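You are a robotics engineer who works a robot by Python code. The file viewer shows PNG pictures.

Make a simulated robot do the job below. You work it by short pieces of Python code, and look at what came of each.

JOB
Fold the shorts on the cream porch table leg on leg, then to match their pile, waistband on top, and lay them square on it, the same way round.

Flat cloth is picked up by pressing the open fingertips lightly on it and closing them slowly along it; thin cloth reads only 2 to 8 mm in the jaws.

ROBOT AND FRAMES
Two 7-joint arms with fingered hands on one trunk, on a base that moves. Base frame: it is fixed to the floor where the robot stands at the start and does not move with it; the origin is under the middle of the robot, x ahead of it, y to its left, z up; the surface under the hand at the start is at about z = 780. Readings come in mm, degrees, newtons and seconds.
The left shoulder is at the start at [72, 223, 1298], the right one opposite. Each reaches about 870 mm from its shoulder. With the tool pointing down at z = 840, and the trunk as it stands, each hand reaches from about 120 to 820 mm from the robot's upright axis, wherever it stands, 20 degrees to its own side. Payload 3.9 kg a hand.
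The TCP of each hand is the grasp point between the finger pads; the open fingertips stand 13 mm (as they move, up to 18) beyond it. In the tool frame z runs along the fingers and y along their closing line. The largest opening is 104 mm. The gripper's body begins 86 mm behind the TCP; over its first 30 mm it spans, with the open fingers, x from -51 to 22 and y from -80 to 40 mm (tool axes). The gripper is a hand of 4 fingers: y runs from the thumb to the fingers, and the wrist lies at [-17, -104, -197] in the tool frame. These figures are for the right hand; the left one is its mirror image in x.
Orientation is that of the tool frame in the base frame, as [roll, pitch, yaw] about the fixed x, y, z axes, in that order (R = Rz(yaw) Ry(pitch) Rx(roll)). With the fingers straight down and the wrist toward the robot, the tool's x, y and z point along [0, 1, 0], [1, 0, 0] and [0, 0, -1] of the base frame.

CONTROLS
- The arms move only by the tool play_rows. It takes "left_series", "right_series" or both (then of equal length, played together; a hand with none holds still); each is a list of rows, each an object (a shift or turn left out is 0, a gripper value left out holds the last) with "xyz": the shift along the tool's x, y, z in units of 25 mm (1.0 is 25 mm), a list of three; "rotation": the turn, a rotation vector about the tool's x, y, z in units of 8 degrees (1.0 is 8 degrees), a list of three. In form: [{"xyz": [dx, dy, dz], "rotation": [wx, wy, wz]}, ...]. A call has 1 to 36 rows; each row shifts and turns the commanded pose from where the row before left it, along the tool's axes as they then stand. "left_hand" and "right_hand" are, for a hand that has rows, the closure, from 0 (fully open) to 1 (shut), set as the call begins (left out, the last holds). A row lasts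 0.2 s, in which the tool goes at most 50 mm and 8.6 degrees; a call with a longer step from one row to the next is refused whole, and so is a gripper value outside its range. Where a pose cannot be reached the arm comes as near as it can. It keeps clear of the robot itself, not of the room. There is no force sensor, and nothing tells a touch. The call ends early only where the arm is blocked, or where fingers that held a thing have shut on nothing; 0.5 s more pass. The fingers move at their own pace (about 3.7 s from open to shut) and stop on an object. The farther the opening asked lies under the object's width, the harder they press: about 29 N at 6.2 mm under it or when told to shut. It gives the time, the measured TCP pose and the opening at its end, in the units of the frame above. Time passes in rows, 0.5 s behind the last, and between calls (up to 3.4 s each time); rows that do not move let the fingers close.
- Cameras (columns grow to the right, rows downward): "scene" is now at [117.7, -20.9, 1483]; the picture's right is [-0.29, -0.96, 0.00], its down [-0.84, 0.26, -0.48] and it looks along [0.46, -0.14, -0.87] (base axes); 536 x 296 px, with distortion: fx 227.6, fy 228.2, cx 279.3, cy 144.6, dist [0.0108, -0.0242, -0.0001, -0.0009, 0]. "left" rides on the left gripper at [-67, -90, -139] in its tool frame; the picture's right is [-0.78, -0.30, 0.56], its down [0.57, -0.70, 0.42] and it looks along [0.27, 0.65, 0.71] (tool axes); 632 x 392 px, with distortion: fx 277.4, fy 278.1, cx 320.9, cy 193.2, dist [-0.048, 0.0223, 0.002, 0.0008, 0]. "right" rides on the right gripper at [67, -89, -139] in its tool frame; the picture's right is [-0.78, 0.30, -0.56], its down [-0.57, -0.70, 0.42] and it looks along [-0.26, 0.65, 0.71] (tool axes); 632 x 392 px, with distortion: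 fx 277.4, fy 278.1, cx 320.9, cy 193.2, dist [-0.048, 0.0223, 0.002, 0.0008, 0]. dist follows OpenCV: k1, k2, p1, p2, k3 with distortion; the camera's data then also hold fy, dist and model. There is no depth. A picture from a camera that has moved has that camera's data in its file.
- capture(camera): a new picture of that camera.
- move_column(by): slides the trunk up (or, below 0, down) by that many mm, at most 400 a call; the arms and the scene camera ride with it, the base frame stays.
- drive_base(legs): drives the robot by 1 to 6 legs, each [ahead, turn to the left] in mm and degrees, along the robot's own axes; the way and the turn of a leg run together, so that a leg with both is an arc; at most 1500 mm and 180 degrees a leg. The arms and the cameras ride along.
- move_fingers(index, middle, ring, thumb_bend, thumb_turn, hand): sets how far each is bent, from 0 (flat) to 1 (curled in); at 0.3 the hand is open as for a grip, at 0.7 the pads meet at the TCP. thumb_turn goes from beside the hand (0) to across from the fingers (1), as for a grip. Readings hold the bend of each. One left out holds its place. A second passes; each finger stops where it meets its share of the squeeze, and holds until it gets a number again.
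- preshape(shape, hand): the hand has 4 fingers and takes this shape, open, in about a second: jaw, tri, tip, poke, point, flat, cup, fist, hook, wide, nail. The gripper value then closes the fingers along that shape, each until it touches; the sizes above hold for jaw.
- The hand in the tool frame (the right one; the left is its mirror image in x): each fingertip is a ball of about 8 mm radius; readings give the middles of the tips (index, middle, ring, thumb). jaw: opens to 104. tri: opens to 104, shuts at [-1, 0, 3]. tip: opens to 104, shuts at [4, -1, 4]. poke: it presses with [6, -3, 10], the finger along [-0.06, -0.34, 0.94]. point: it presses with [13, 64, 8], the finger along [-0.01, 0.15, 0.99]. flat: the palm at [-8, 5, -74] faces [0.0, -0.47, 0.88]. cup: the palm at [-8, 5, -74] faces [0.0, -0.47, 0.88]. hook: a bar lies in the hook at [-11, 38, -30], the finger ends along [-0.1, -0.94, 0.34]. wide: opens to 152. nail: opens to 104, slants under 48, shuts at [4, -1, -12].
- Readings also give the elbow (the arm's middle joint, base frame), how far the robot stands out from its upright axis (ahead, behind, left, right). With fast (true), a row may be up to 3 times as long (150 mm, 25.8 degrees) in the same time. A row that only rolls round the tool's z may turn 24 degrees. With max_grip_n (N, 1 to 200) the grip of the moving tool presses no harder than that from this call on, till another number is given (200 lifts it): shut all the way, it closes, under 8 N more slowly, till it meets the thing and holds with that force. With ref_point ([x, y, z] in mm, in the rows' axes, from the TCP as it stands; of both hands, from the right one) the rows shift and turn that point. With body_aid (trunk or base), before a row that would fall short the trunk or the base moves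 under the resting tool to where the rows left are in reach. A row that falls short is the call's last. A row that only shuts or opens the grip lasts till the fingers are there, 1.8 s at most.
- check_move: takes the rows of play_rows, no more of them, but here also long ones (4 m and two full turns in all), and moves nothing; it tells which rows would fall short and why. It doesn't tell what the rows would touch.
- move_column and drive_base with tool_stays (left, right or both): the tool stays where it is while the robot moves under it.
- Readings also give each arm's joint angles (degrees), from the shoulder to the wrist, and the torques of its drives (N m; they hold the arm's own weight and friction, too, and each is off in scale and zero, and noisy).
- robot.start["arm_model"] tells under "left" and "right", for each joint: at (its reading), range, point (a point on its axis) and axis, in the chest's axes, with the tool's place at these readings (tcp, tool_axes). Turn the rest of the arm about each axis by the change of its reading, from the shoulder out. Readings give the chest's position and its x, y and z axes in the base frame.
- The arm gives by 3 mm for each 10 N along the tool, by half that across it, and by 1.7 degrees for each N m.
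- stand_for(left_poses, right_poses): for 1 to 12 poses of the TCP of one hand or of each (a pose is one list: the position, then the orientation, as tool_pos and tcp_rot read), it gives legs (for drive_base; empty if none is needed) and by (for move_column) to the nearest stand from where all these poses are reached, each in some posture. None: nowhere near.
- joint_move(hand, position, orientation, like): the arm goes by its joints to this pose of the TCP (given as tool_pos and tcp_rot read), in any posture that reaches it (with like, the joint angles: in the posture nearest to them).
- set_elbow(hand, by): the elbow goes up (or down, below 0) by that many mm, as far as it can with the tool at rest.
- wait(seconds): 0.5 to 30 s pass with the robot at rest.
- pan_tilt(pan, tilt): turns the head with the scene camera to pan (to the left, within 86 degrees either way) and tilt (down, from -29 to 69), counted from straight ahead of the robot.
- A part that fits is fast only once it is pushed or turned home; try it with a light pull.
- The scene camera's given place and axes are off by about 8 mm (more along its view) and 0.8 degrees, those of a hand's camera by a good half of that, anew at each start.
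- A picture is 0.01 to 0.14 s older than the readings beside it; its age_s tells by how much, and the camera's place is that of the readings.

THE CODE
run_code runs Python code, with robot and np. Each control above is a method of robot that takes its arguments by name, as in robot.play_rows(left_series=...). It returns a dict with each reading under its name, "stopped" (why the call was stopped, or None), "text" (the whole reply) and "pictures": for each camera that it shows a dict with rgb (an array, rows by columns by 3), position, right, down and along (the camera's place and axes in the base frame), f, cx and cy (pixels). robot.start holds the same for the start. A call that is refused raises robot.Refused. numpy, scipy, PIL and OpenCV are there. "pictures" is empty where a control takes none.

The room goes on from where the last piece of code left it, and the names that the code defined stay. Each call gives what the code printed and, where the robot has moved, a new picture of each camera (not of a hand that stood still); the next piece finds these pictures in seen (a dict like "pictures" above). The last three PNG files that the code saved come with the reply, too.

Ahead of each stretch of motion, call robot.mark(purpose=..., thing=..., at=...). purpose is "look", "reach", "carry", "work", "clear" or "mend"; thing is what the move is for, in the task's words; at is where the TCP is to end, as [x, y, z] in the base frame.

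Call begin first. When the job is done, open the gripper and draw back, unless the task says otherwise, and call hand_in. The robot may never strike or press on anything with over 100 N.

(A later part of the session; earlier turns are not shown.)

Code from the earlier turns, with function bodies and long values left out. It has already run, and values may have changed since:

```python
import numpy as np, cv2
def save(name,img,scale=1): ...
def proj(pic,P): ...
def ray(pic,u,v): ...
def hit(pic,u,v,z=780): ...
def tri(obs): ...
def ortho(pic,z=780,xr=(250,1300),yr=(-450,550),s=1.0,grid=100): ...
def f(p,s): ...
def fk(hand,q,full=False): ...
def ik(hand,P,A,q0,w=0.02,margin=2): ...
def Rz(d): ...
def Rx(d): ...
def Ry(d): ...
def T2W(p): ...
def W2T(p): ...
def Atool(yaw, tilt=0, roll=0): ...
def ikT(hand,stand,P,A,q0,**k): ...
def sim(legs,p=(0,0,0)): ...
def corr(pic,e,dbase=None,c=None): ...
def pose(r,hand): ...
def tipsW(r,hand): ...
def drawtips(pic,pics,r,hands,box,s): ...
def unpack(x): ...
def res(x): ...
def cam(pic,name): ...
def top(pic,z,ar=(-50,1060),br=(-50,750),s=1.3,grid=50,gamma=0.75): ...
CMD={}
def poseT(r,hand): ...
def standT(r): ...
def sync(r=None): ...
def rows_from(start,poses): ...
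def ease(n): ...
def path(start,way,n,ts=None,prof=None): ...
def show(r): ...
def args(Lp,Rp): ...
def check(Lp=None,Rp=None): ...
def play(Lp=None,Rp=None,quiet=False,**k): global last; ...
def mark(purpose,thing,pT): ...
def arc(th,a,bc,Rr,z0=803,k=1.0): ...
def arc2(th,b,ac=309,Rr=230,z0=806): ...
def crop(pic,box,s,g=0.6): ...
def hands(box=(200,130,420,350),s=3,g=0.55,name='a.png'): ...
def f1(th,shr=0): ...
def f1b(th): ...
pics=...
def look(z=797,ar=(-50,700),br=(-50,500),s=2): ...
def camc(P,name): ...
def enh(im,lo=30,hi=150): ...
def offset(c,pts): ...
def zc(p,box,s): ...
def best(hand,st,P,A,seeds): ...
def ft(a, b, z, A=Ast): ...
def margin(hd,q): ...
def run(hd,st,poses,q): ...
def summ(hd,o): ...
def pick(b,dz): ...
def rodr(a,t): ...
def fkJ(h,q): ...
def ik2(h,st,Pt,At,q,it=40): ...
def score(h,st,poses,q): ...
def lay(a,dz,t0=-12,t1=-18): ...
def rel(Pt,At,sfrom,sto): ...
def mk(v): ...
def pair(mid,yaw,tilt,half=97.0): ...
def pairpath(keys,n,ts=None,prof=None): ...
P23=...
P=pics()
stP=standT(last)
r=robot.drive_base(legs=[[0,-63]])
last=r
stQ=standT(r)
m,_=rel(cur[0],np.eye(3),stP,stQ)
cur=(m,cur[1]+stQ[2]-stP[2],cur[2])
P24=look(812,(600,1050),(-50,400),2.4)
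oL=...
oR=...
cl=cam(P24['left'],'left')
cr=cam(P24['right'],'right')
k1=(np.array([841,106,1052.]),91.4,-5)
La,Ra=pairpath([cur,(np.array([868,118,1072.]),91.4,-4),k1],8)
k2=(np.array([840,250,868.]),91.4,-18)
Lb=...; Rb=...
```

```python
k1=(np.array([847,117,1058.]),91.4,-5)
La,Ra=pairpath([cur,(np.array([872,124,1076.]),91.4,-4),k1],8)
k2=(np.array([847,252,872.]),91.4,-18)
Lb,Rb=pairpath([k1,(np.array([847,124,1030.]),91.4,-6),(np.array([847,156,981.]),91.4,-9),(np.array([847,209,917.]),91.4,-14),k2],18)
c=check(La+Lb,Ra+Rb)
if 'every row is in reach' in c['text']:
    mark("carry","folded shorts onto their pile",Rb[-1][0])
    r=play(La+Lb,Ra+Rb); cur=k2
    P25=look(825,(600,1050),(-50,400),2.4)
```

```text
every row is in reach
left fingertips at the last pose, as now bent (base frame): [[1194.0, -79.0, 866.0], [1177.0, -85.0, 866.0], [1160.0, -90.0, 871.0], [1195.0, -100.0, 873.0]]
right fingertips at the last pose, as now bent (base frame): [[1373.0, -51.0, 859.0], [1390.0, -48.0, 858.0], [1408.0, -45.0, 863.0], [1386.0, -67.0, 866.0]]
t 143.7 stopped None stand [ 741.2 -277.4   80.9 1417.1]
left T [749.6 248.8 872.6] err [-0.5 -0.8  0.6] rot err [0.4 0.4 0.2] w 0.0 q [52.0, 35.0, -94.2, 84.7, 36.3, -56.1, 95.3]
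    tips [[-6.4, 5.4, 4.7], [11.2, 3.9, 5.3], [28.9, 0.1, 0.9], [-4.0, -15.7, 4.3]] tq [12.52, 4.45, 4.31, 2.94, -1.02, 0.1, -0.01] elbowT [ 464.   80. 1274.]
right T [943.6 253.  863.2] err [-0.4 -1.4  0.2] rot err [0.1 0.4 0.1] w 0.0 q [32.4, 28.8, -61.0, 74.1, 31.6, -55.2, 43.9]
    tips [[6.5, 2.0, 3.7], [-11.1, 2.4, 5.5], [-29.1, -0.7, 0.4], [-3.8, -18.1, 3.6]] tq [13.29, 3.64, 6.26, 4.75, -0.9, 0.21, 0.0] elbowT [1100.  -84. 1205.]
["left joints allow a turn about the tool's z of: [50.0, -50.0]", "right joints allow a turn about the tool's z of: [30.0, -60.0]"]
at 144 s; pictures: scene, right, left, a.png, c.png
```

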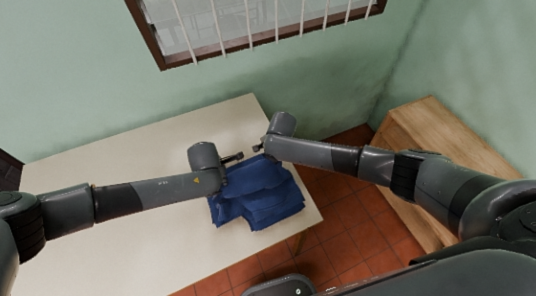

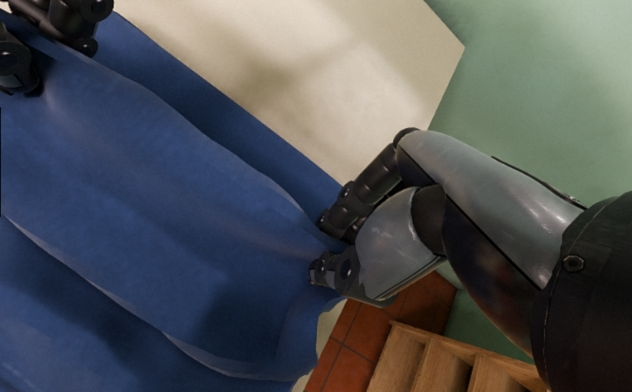

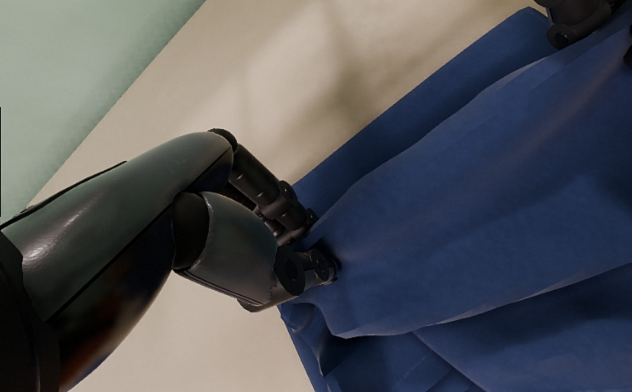

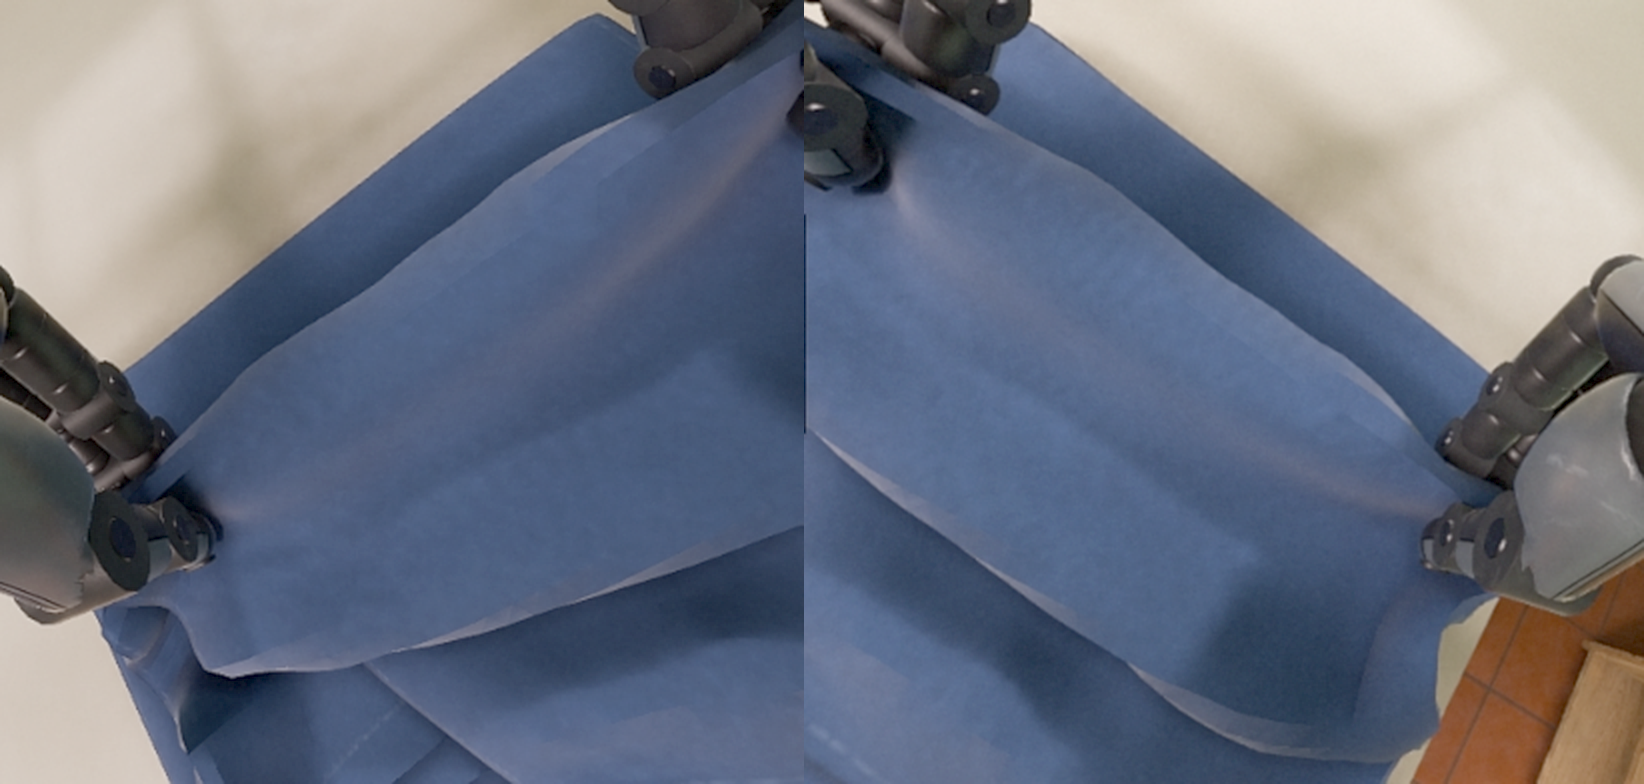

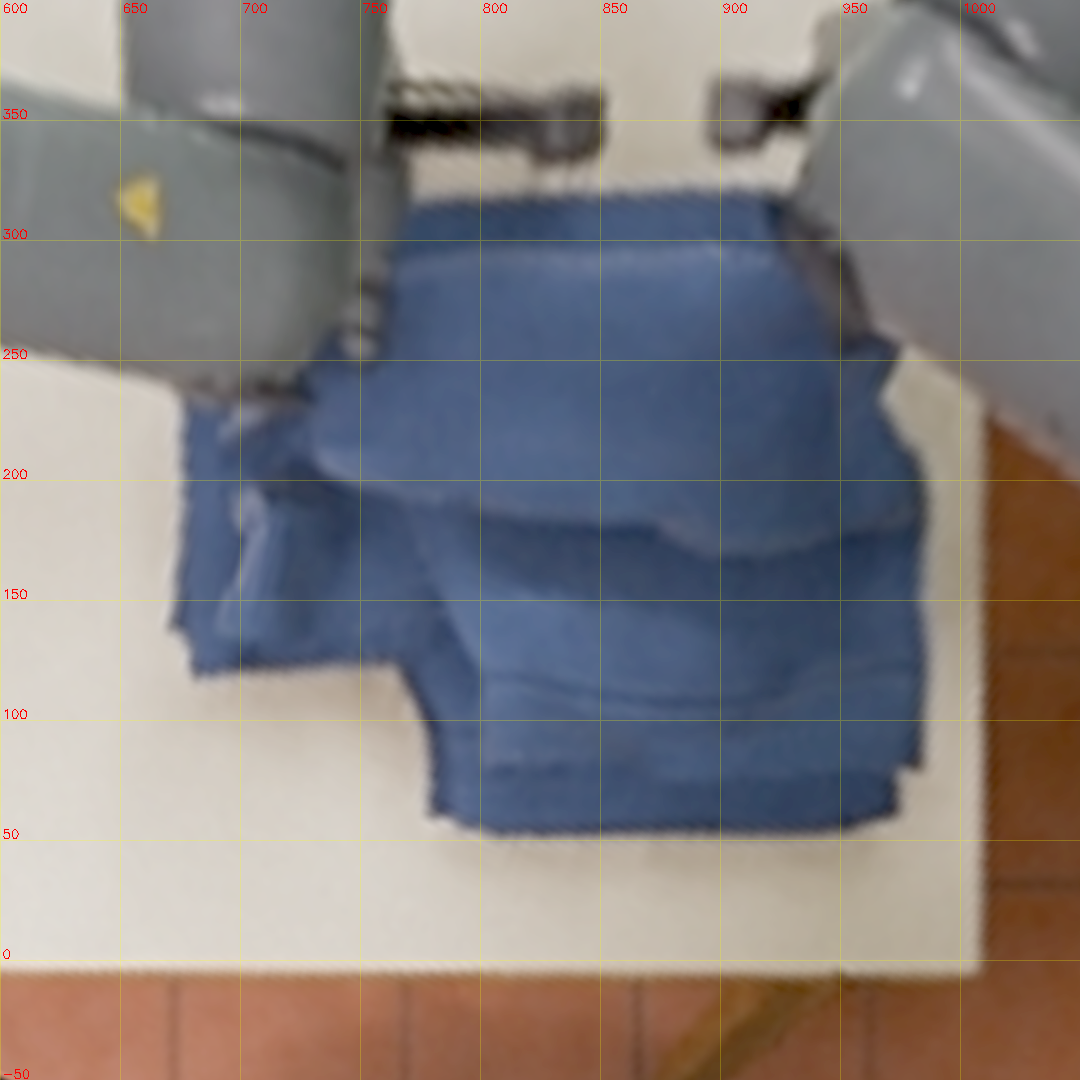

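```python
save('a.png',crop(P25['left'],(250,230,500,392),5,0.5))
save('b.png',crop(P25['scene'],(195,140,315,240),10,0.55))
save('c.png',np.hstack([crop(P24['left'],(260,260,460,392),4,0.45),crop(P23['left'],(260,260,460,392),4,0.45)]))
```

```text
at 144 s; pictures: a.png, b.png, c.png
```

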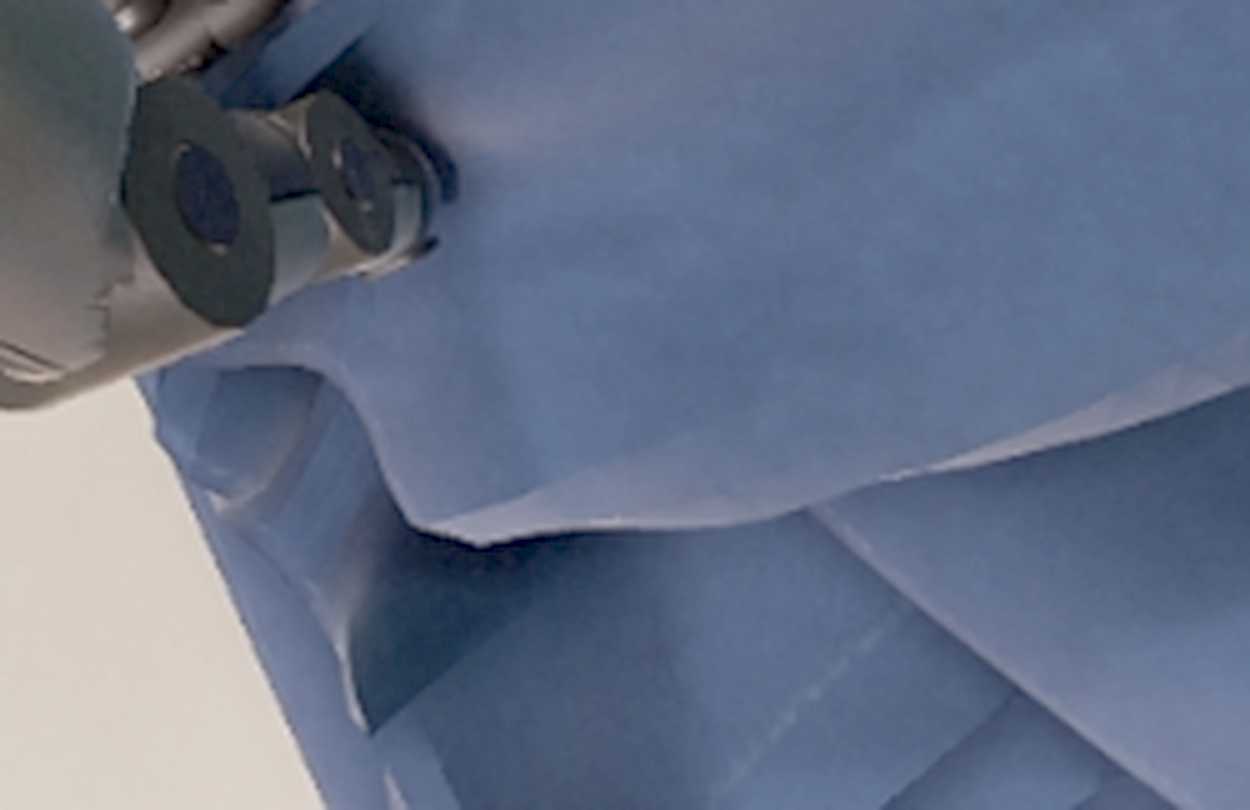

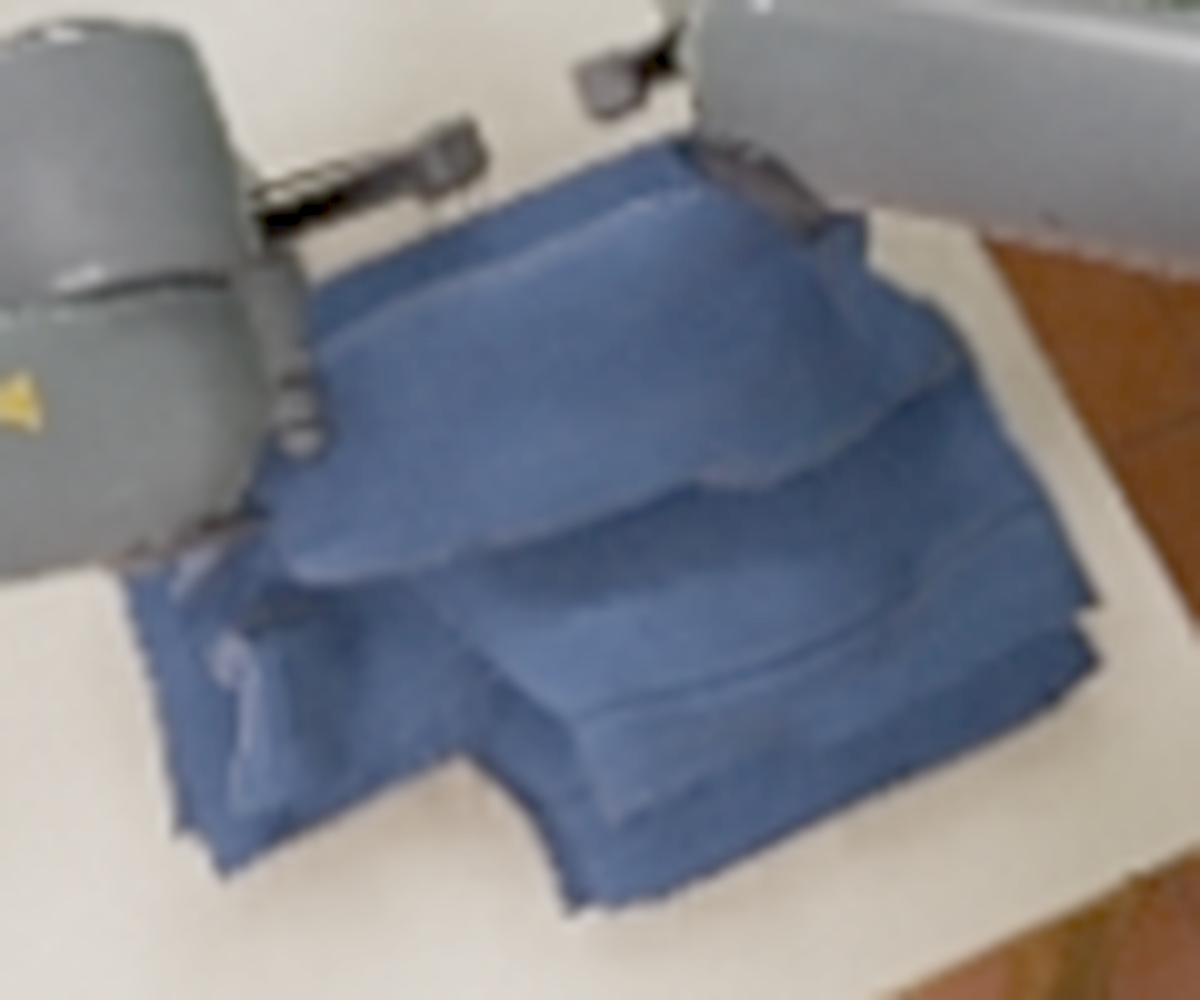

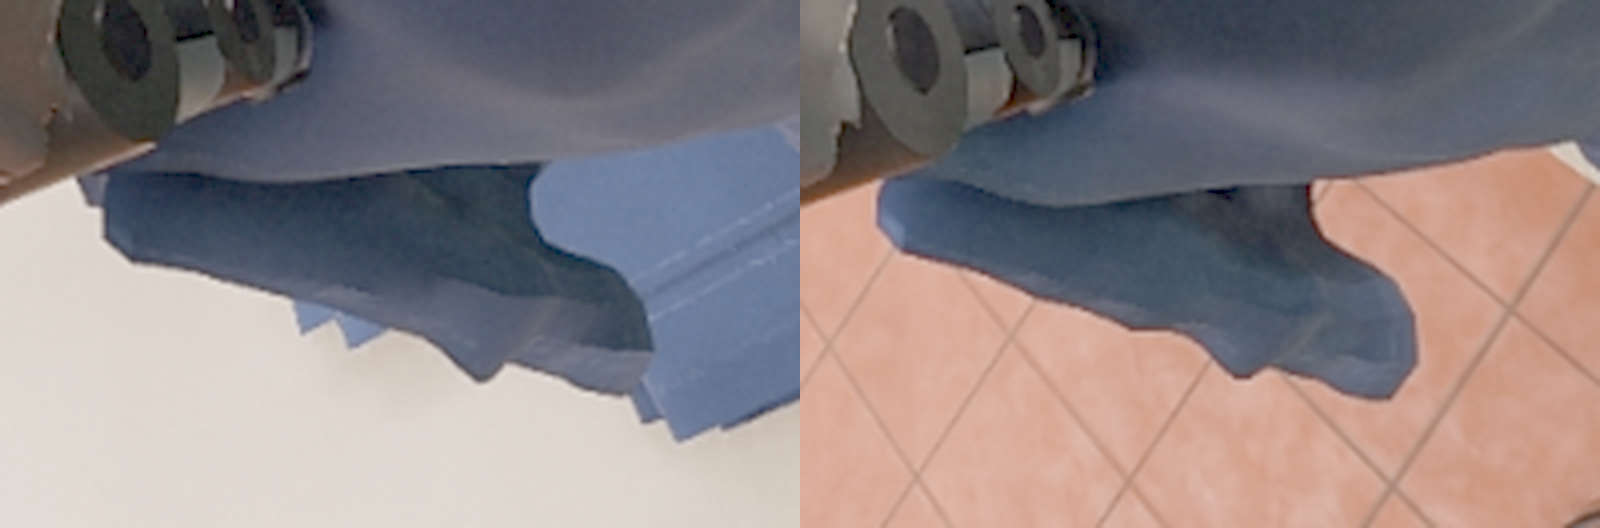

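```python
k3=(np.array([837,66,1062.]),91.4,-6)
La,Ra=pairpath([cur,(np.array([846,205,940.]),91.4,-13),(np.array([843,140,1040.]),91.4,-7),(np.array([840,100,1072.]),91.4,-6),k3],16)
k4=(np.array([837,246,872.]),91.4,-18)
Lb,Rb=pairpath([k3,(np.array([837,64,1020.]),91.4,-7),(np.array([837,85,984.]),91.4,-8),(np.array([837,150,946.]),91.4,-11),(np.array([837,205,903.]),91.4,-15),k4],20)
c=check(La+Lb,Ra+Rb)
if 'every row is in reach' in c['text']:
    mark("mend","folded shorts, lift to lay them again",Ra[-1][0])
    r=play(La,Ra); cur=k3
    P26=look(825,(600,1050),(-50,400),2.4)
```

```text
every row is in reach
left fingertips at the last pose, as now bent (base frame): [[1186.0, -87.0, 866.0], [1168.0, -93.0, 866.0], [1151.0, -98.0, 872.0], [1186.0, -107.0, 873.0]]
right fingertips at the last pose, as now bent (base frame): [[1364.0, -58.0, 859.0], [1382.0, -55.0, 858.0], [1399.0, -52.0, 863.0], [1377.0, -75.0, 866.0]]
t 147.4 stopped None stand [ 741.4 -277.3   80.9 1417.2]
left T [ 740.2   62.1 1061.7] err [ 0.2 -1.6 -0.3] rot err [-0.   0.1  0. ] w 0.0 q [52.8, 51.5, -98.6, 143.4, 15.6, -96.8, 119.8]
    tips [[-6.7, 7.4, 5.1], [11.2, 3.9, 5.3], [28.9, 0.1, 0.9], [-4.0, -15.7, 4.3]] tq [8.19, 4.55, 3.47, 6.95, -1.42, -0.33, -0.07] elbowT [ 393.   69. 1315.]
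right T [ 934.6   66.9 1053.4] err [ 0.6 -1.4  0.4] rot err [-0.1  0.3  0.3] w 0.0 q [4.8, 61.5, -53.2, 142.9, 8.9, -73.8, 63.5]
    tips [[6.5, 2.0, 3.7], [-11.1, 2.4, 5.5], [-29.1, -0.7, 0.4], [-3.8, -18.1, 3.6]] tq [6.27, 4.66, 5.44, 6.25, -1.24, 0.02, -0.01] elbowT [1218. -245. 1261.]
["left joints allow a turn about the tool's z of: [300.0, -50.0]", "right joints allow a turn about the tool's z of: [30.0, -260.0]"]
at 147 s; pictures: scene, right, left, a.png, c.png
```

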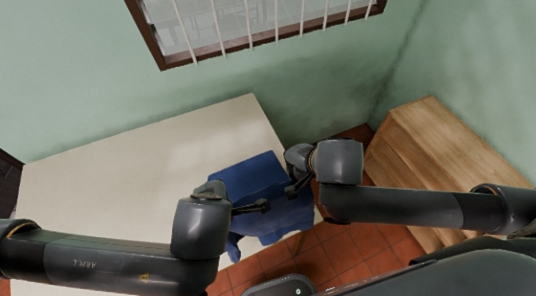

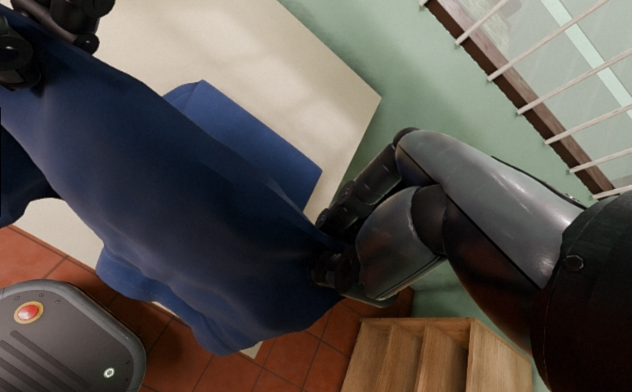

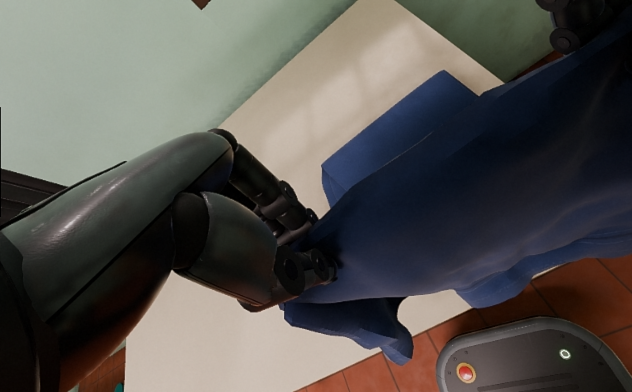

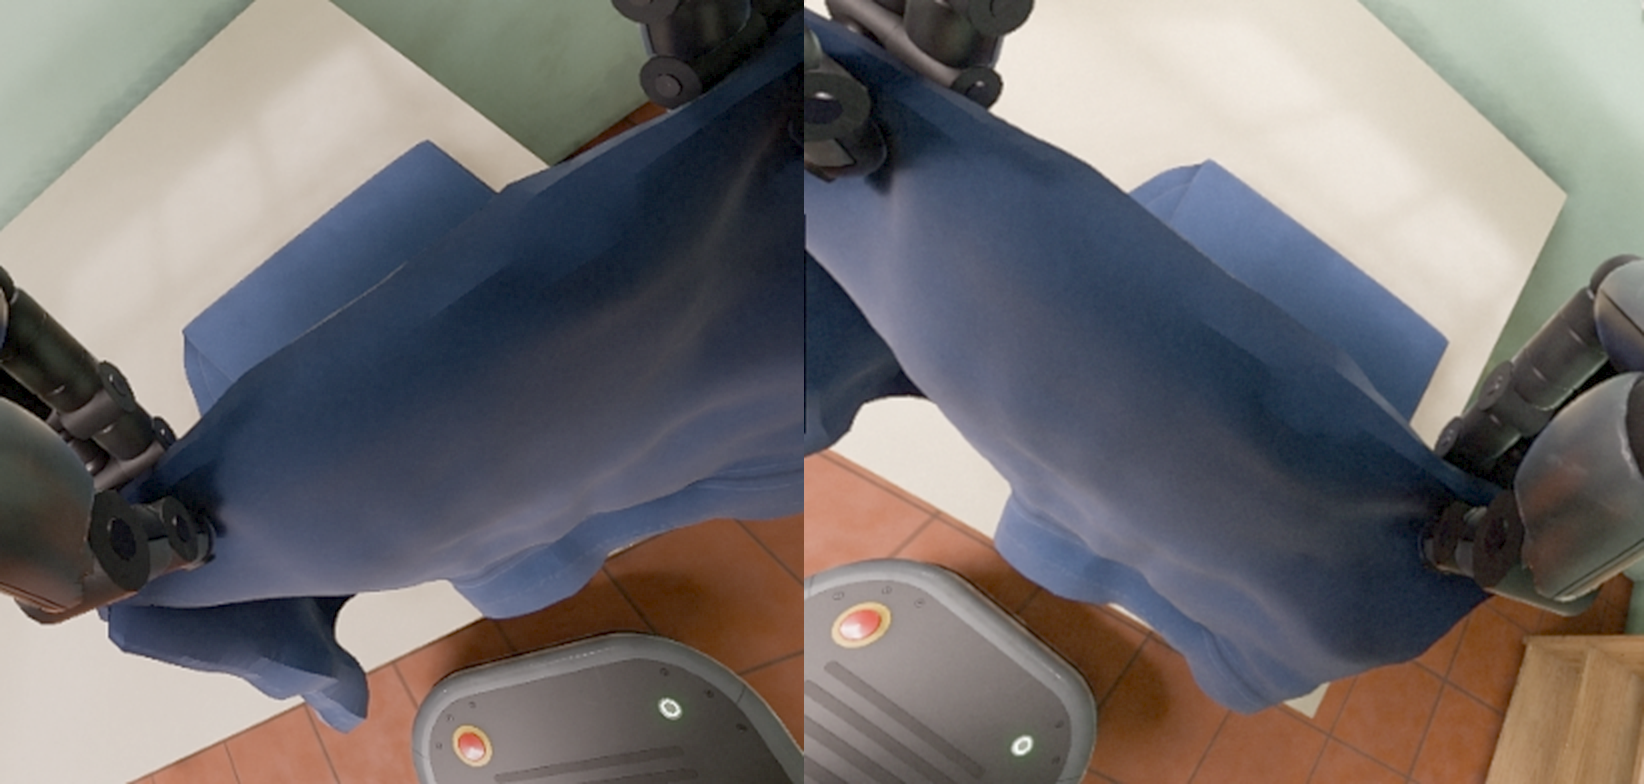

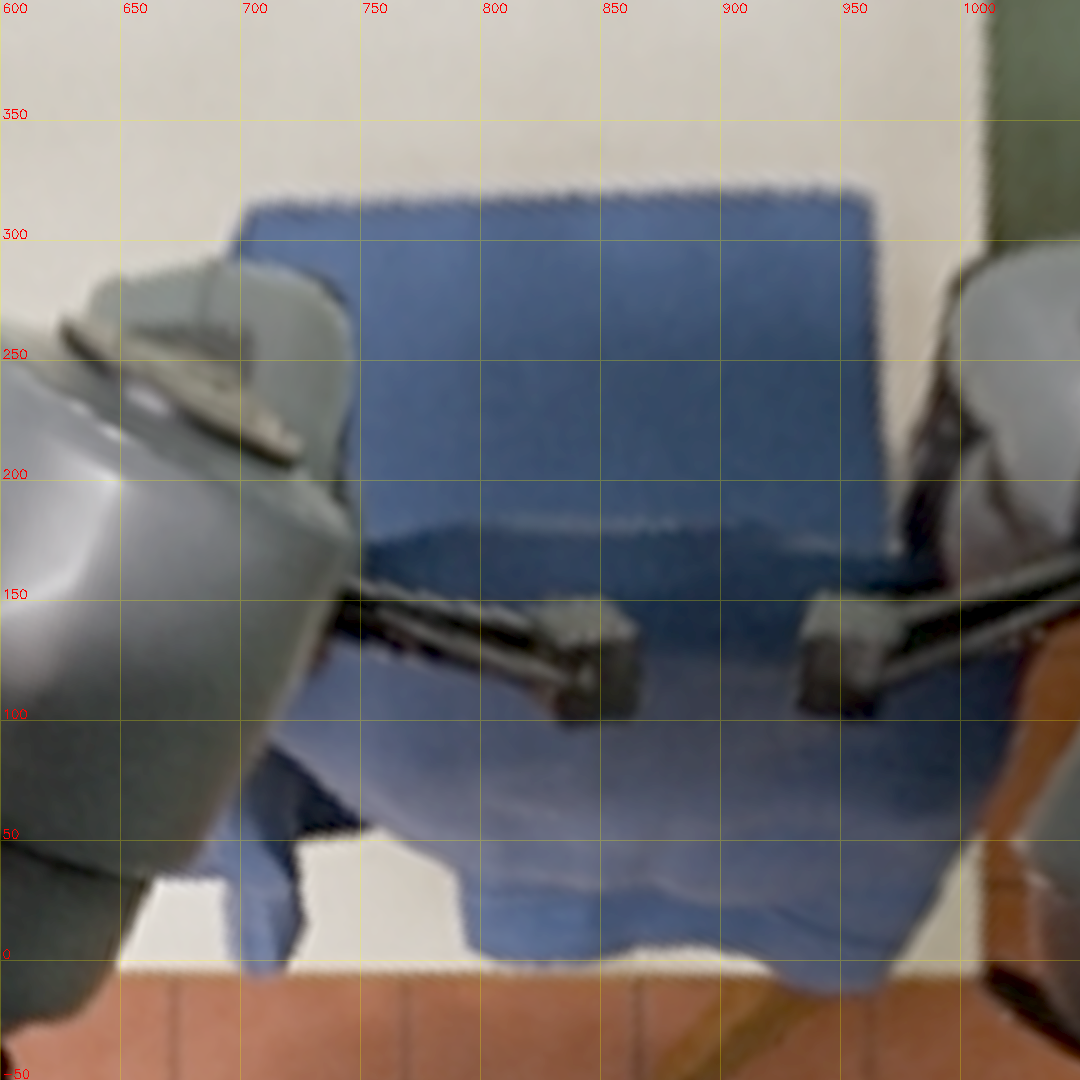

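```python
k4=(np.array([837,255,868.]),91.4,-18)
Lb,Rb=pairpath([cur,(np.array([826,72,1020.]),91.4,-7),(np.array([822,95,984.]),91.4,-8),(np.array([833,157,945.]),91.4,-11),(np.array([837,210,903.]),91.4,-15),k4],22)
c=check(Lb,Rb)
if 'every row is in reach' in c['text']:
    mark("carry","folded shorts onto their pile",Rb[-1][0])
    r=play(Lb,Rb); cur=k4
    P27=look(825,(600,1050),(-50,400),2.4)
```

```text
every row is in reach
left fingertips at the last pose, as now bent (base frame): [[1184.0, -78.0, 862.0], [1167.0, -84.0, 862.0], [1150.0, -89.0, 868.0], [1185.0, -98.0, 870.0]]
right fingertips at the last pose, as now bent (base frame): [[1362.0, -49.0, 855.0], [1380.0, -47.0, 854.0], [1398.0, -44.0, 859.0], [1376.0, -66.0, 862.0]]
t 155.1 stopped None stand [ 741.5 -277.6   80.9 1417. ]
left T [739.4 251.7 869. ] err [-0.6 -0.9  1. ] rot err [0.2 0.2 0.2] w 0.0 q [53.4, 36.2, -96.7, 84.6, 37.4, -53.7, 96.1]
    tips [[-6.5, 6.4, 4.8], [11.2, 3.9, 5.3], [28.9, 0.1, 0.9], [-4.0, -15.7, 4.3]] tq [12.38, 5.54, 4.33, 2.05, -1.09, 0.14, -0.06] elbowT [ 461.   83. 1281.]
right T [934.2 255.9 859.8] err [ 0.3 -1.5  0.8] rot err [ 0.1 -0.1  0. ] w 0.0 q [33.3, 27.0, -61.9, 72.2, 30.7, -55.2, 44.8]
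    tips [[6.5, 2.0, 3.7], [-11.1, 2.4, 5.5], [-29.1, -0.7, 0.4], [-3.8, -18.1, 3.6]] tq [14.01, 2.71, 6.31, 4.17, -1.17, 0.35, 0.06] elbowT [1091.  -79. 1203.]
["left joints allow a turn about the tool's z of: [50.0, -50.0]", "right joints allow a turn about the tool's z of: [30.0, -60.0]"]
at 155 s; pictures: scene, right, left, a.png, c.png
```

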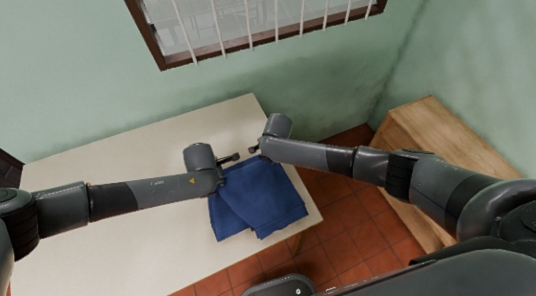

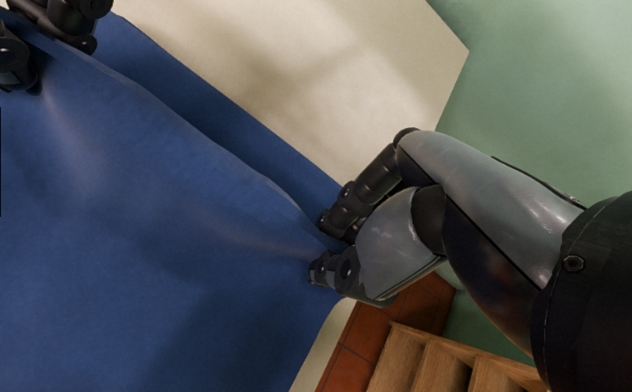

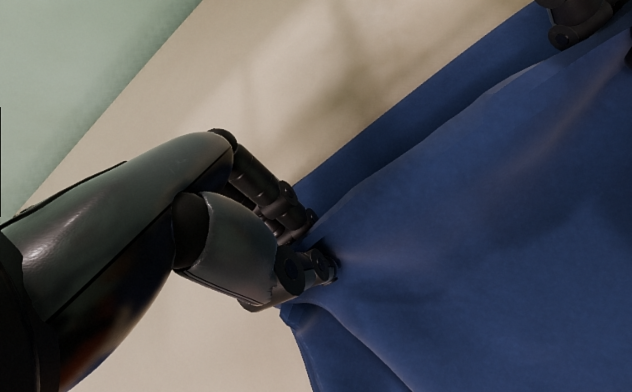

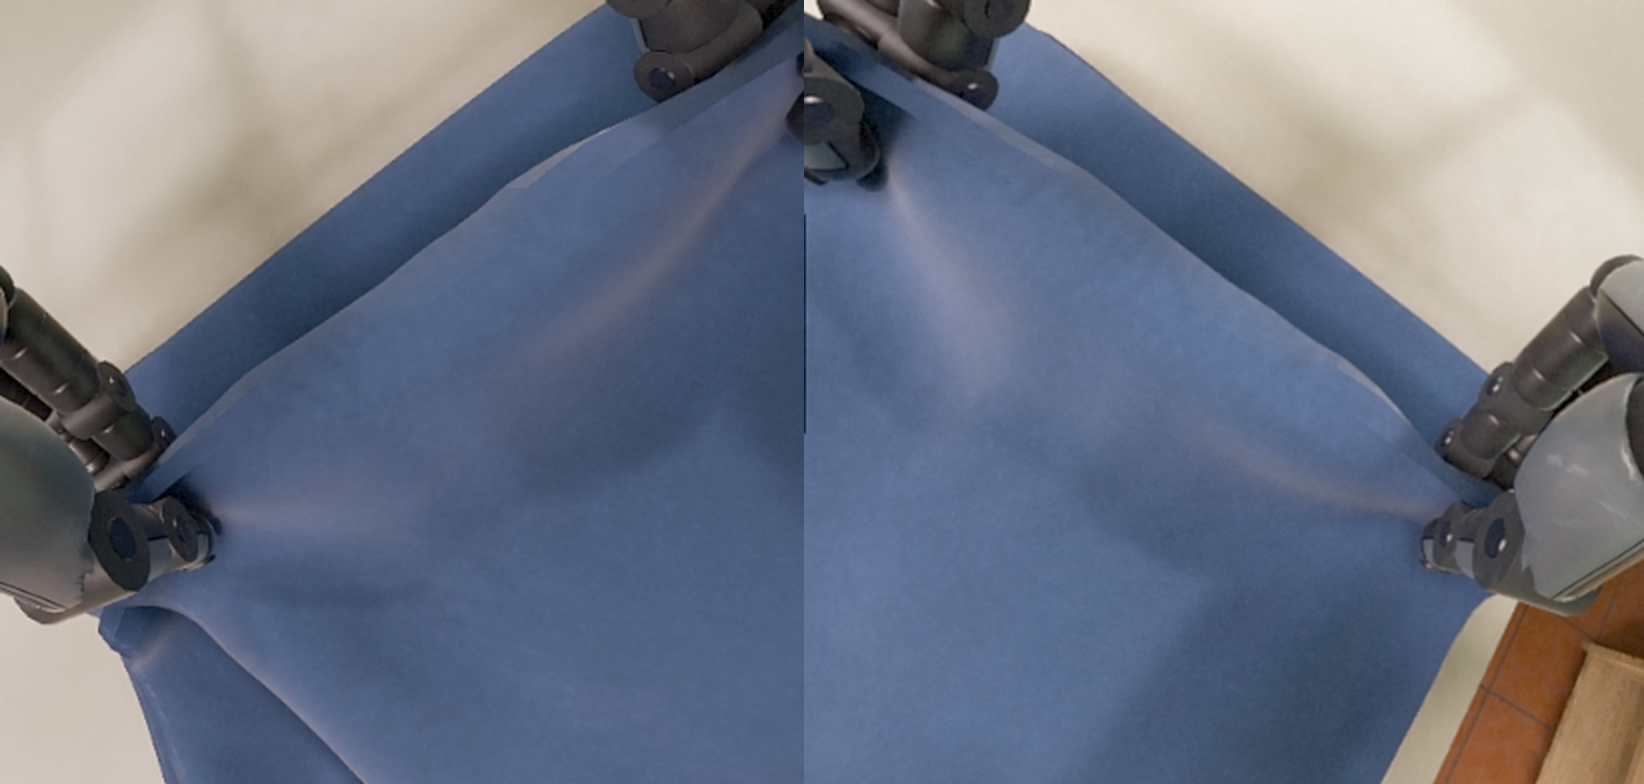

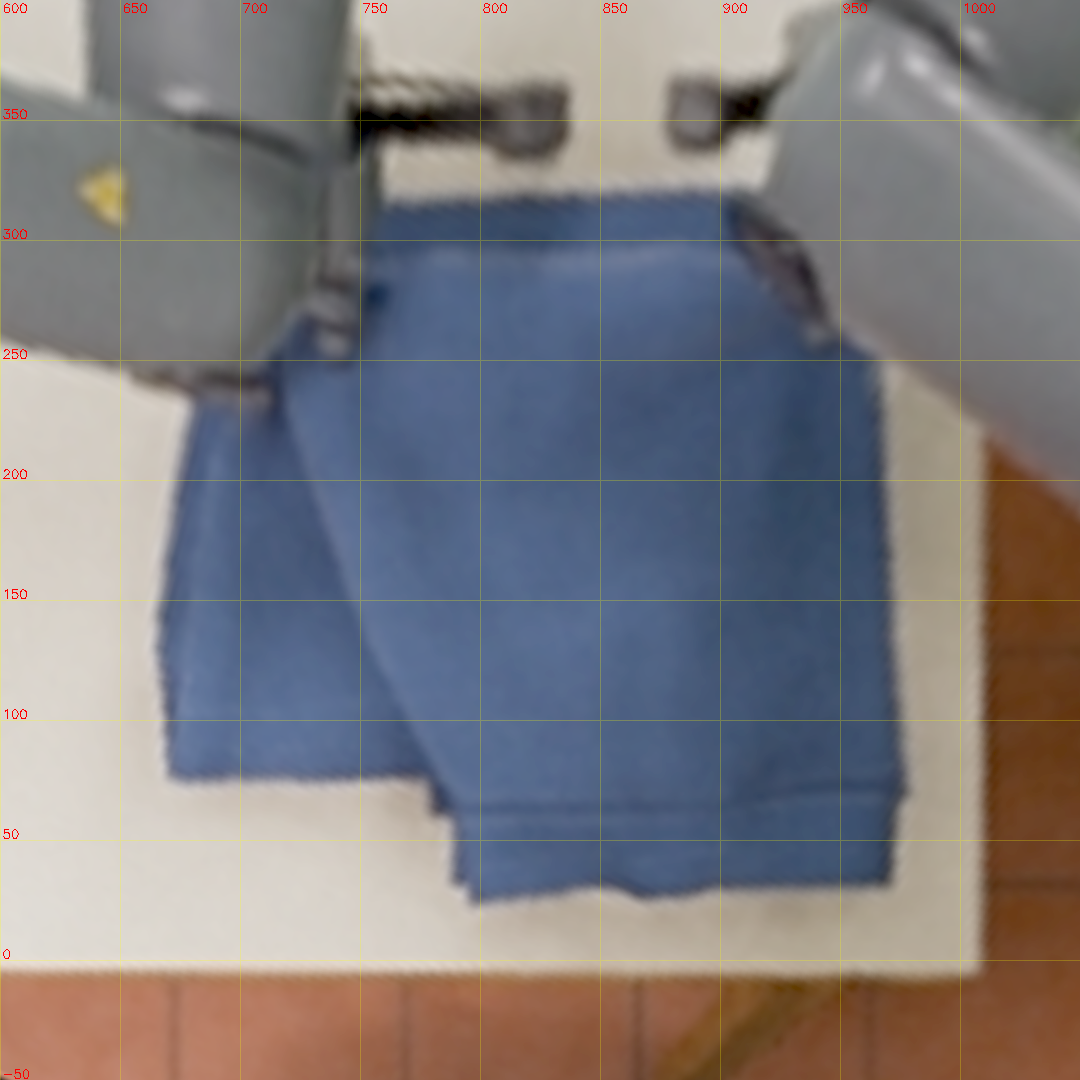

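```python
k5=(np.array([835,293,850.]),91.4,-20)
Lb,Rb=pairpath([cur,k5],7)
c=check(Lb,Rb)
if 'every row is in reach' in c['text']:
    mark("carry","folded shorts onto their pile",Rb[-1][0])
    r=play(Lb,Rb); cur=k5
    P28=look(825,(600,1050),(-50,400),2.4)
```

```text
every row is in reach
left fingertips at the last pose, as now bent (base frame): [[1176.0, -41.0, 844.0], [1159.0, -47.0, 844.0], [1142.0, -52.0, 850.0], [1177.0, -61.0, 852.0]]
right fingertips at the last pose, as now bent (base frame): [[1354.0, -12.0, 837.0], [1372.0, -9.0, 836.0], [1390.0, -6.0, 841.0], [1368.0, -29.0, 845.0]]
t 159.2 stopped None stand [ 741.2 -277.2   80.9 1417.9]
left T [737.2 289.8 850.6] err [-0.8 -0.8  0.6] rot err [0.5 0.  0.2] w 0.0 q [54.8, 30.2, -96.9, 70.8, 46.2, -47.9, 87.4]
    tips [[-6.5, 6.4, 4.8], [11.2, 3.9, 5.3], [28.9, 0.1, 0.9], [-4.0, -15.7, 4.3]] tq [13.54, 5.73, 3.9, 1.08, -1.16, 0.06, 0.03] elbowT [ 491.   87. 1275.]
right T [932.2 294.5 841. ] err [ 0.3 -0.9  0. ] rot err [-0.   0.1  0.2] w 0.0 q [41.0, 17.2, -62.7, 51.4, 39.0, -50.2, 36.4]
    tips [[6.5, 2.0, 3.7], [-11.1, 2.4, 5.5], [-29.1, -0.7, 0.4], [-3.8, -18.1, 3.6]] tq [15.73, 2.69, 5.19, 3.64, -1.02, 0.39, -0.02] elbowT [1041.  -38. 1215.]
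["left joints allow a turn about the tool's z of: [30.0, -40.0]", "right joints allow a turn about the tool's z of: [30.0, -30.0]"]
at 159 s; pictures: scene, right, left, a.png, c.png
```

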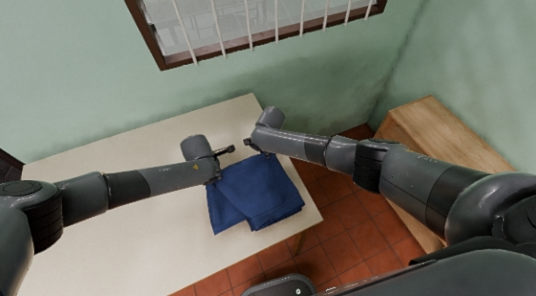

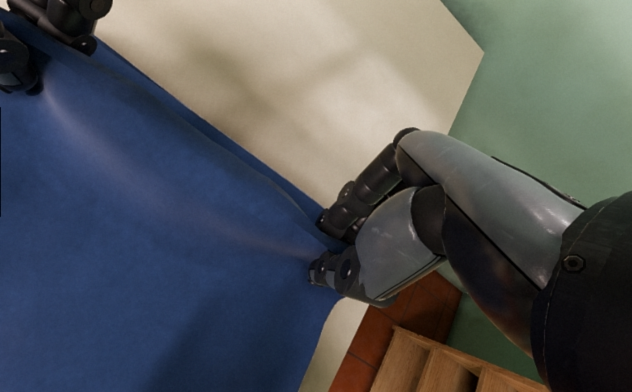

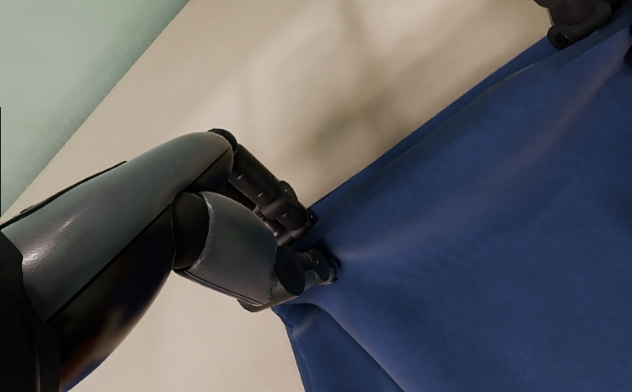

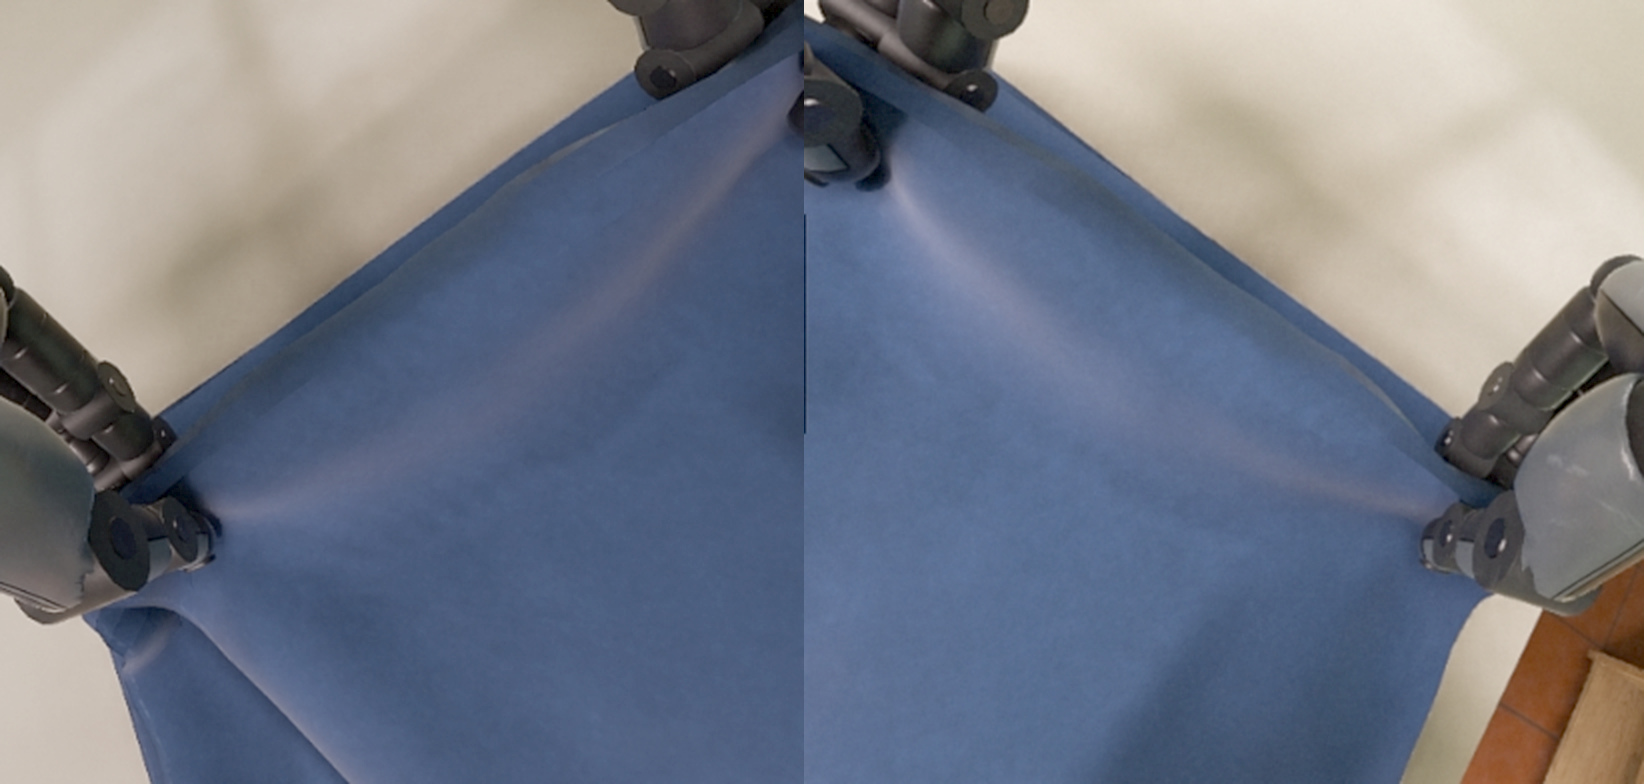

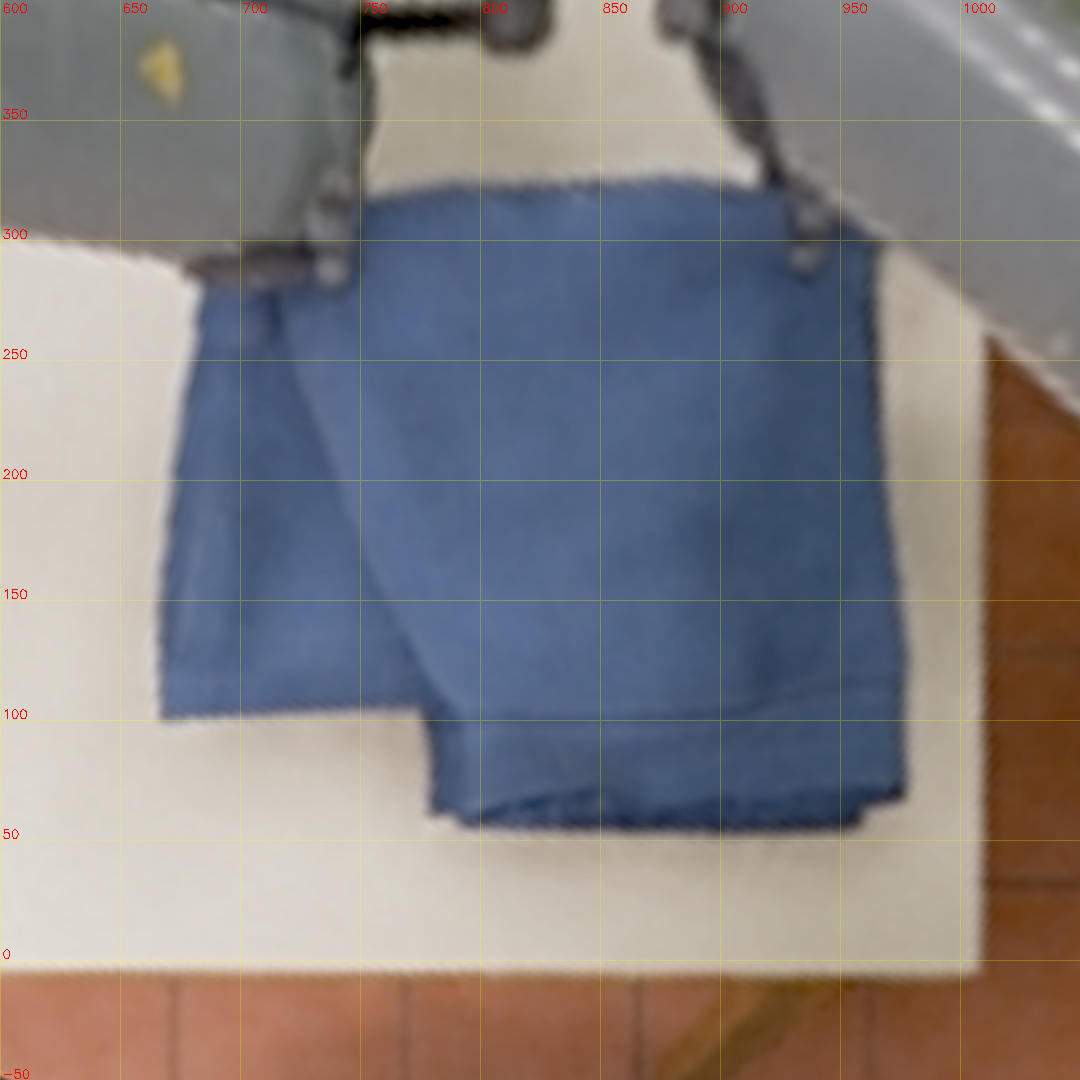

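```python
k6=(np.array([835,322,895.]),91.4,-8)
Lb,Rb=pairpath([cur,(np.array([835,296,851.]),91.4,-19),(np.array([835,318,858.]),91.4,-13),k6],13,ts=[0,.3,.65,1],prof=np.arange(1,14)/13)
c=check(Lb,Rb)
if 'every row is in reach' in c['text']:
    mark("clear","folded shorts",Rb[-1][0])
    r=play(Lb,Rb,left_hand=0.35,right_hand=0.35); cur=k6
    P29=look(828,(600,1050),(-50,400),2.4)
```

```text
every row is in reach
left fingertips at the last pose, as now bent (base frame): [[1171.0, -12.0, 890.0], [1154.0, -17.0, 890.0], [1137.0, -24.0, 895.0], [1172.0, -33.0, 894.0]]
right fingertips at the last pose, as now bent (base frame): [[1350.0, 17.0, 882.0], [1367.0, 20.0, 881.0], [1385.0, 22.0, 886.0], [1363.0, -1.0, 886.0]]
t 162.3 stopped None stand [ 741.4 -277.5   80.9 1417.2]
left T [737.1 318.6 896.3] err [-0.9 -1.   1.3] rot err [0.1 0.  0.3] w 66.6 q [56.1, 35.9, -96.8, 79.9, 30.1, -51.6, 99.3]
    tips [[-10.7, 41.3, 4.0], [11.1, 42.2, 3.7], [32.5, 42.0, -0.4], [-0.4, -43.4, 3.2]] tq [13.93, 5.35, 4.53, 1.67, -0.97, 0.09, -0.01] elbowT [ 467.   91. 1291.]
right T [932.5 322.8 886.1] err [ 0.5 -1.6  0.1] rot err [0.3 0.2 0.3] w 67.7 q [37.5, 24.5, -61.6, 65.6, 25.8, -46.6, 47.0]
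    tips [[10.6, 41.6, 4.1], [-10.7, 42.3, 3.8], [-33.1, 42.1, 1.1], [0.0, -43.7, 3.1]] tq [15.49, 1.92, 5.81, 4.47, -0.81, 0.56, -0.01] elbowT [1078.  -58. 1213.]
["left joints allow a turn about the tool's z of: [90.0, -50.0]", "right joints allow a turn about the tool's z of: [30.0, -50.0]"]
at 162 s; pictures: scene, right, left, a.png, c.png
```

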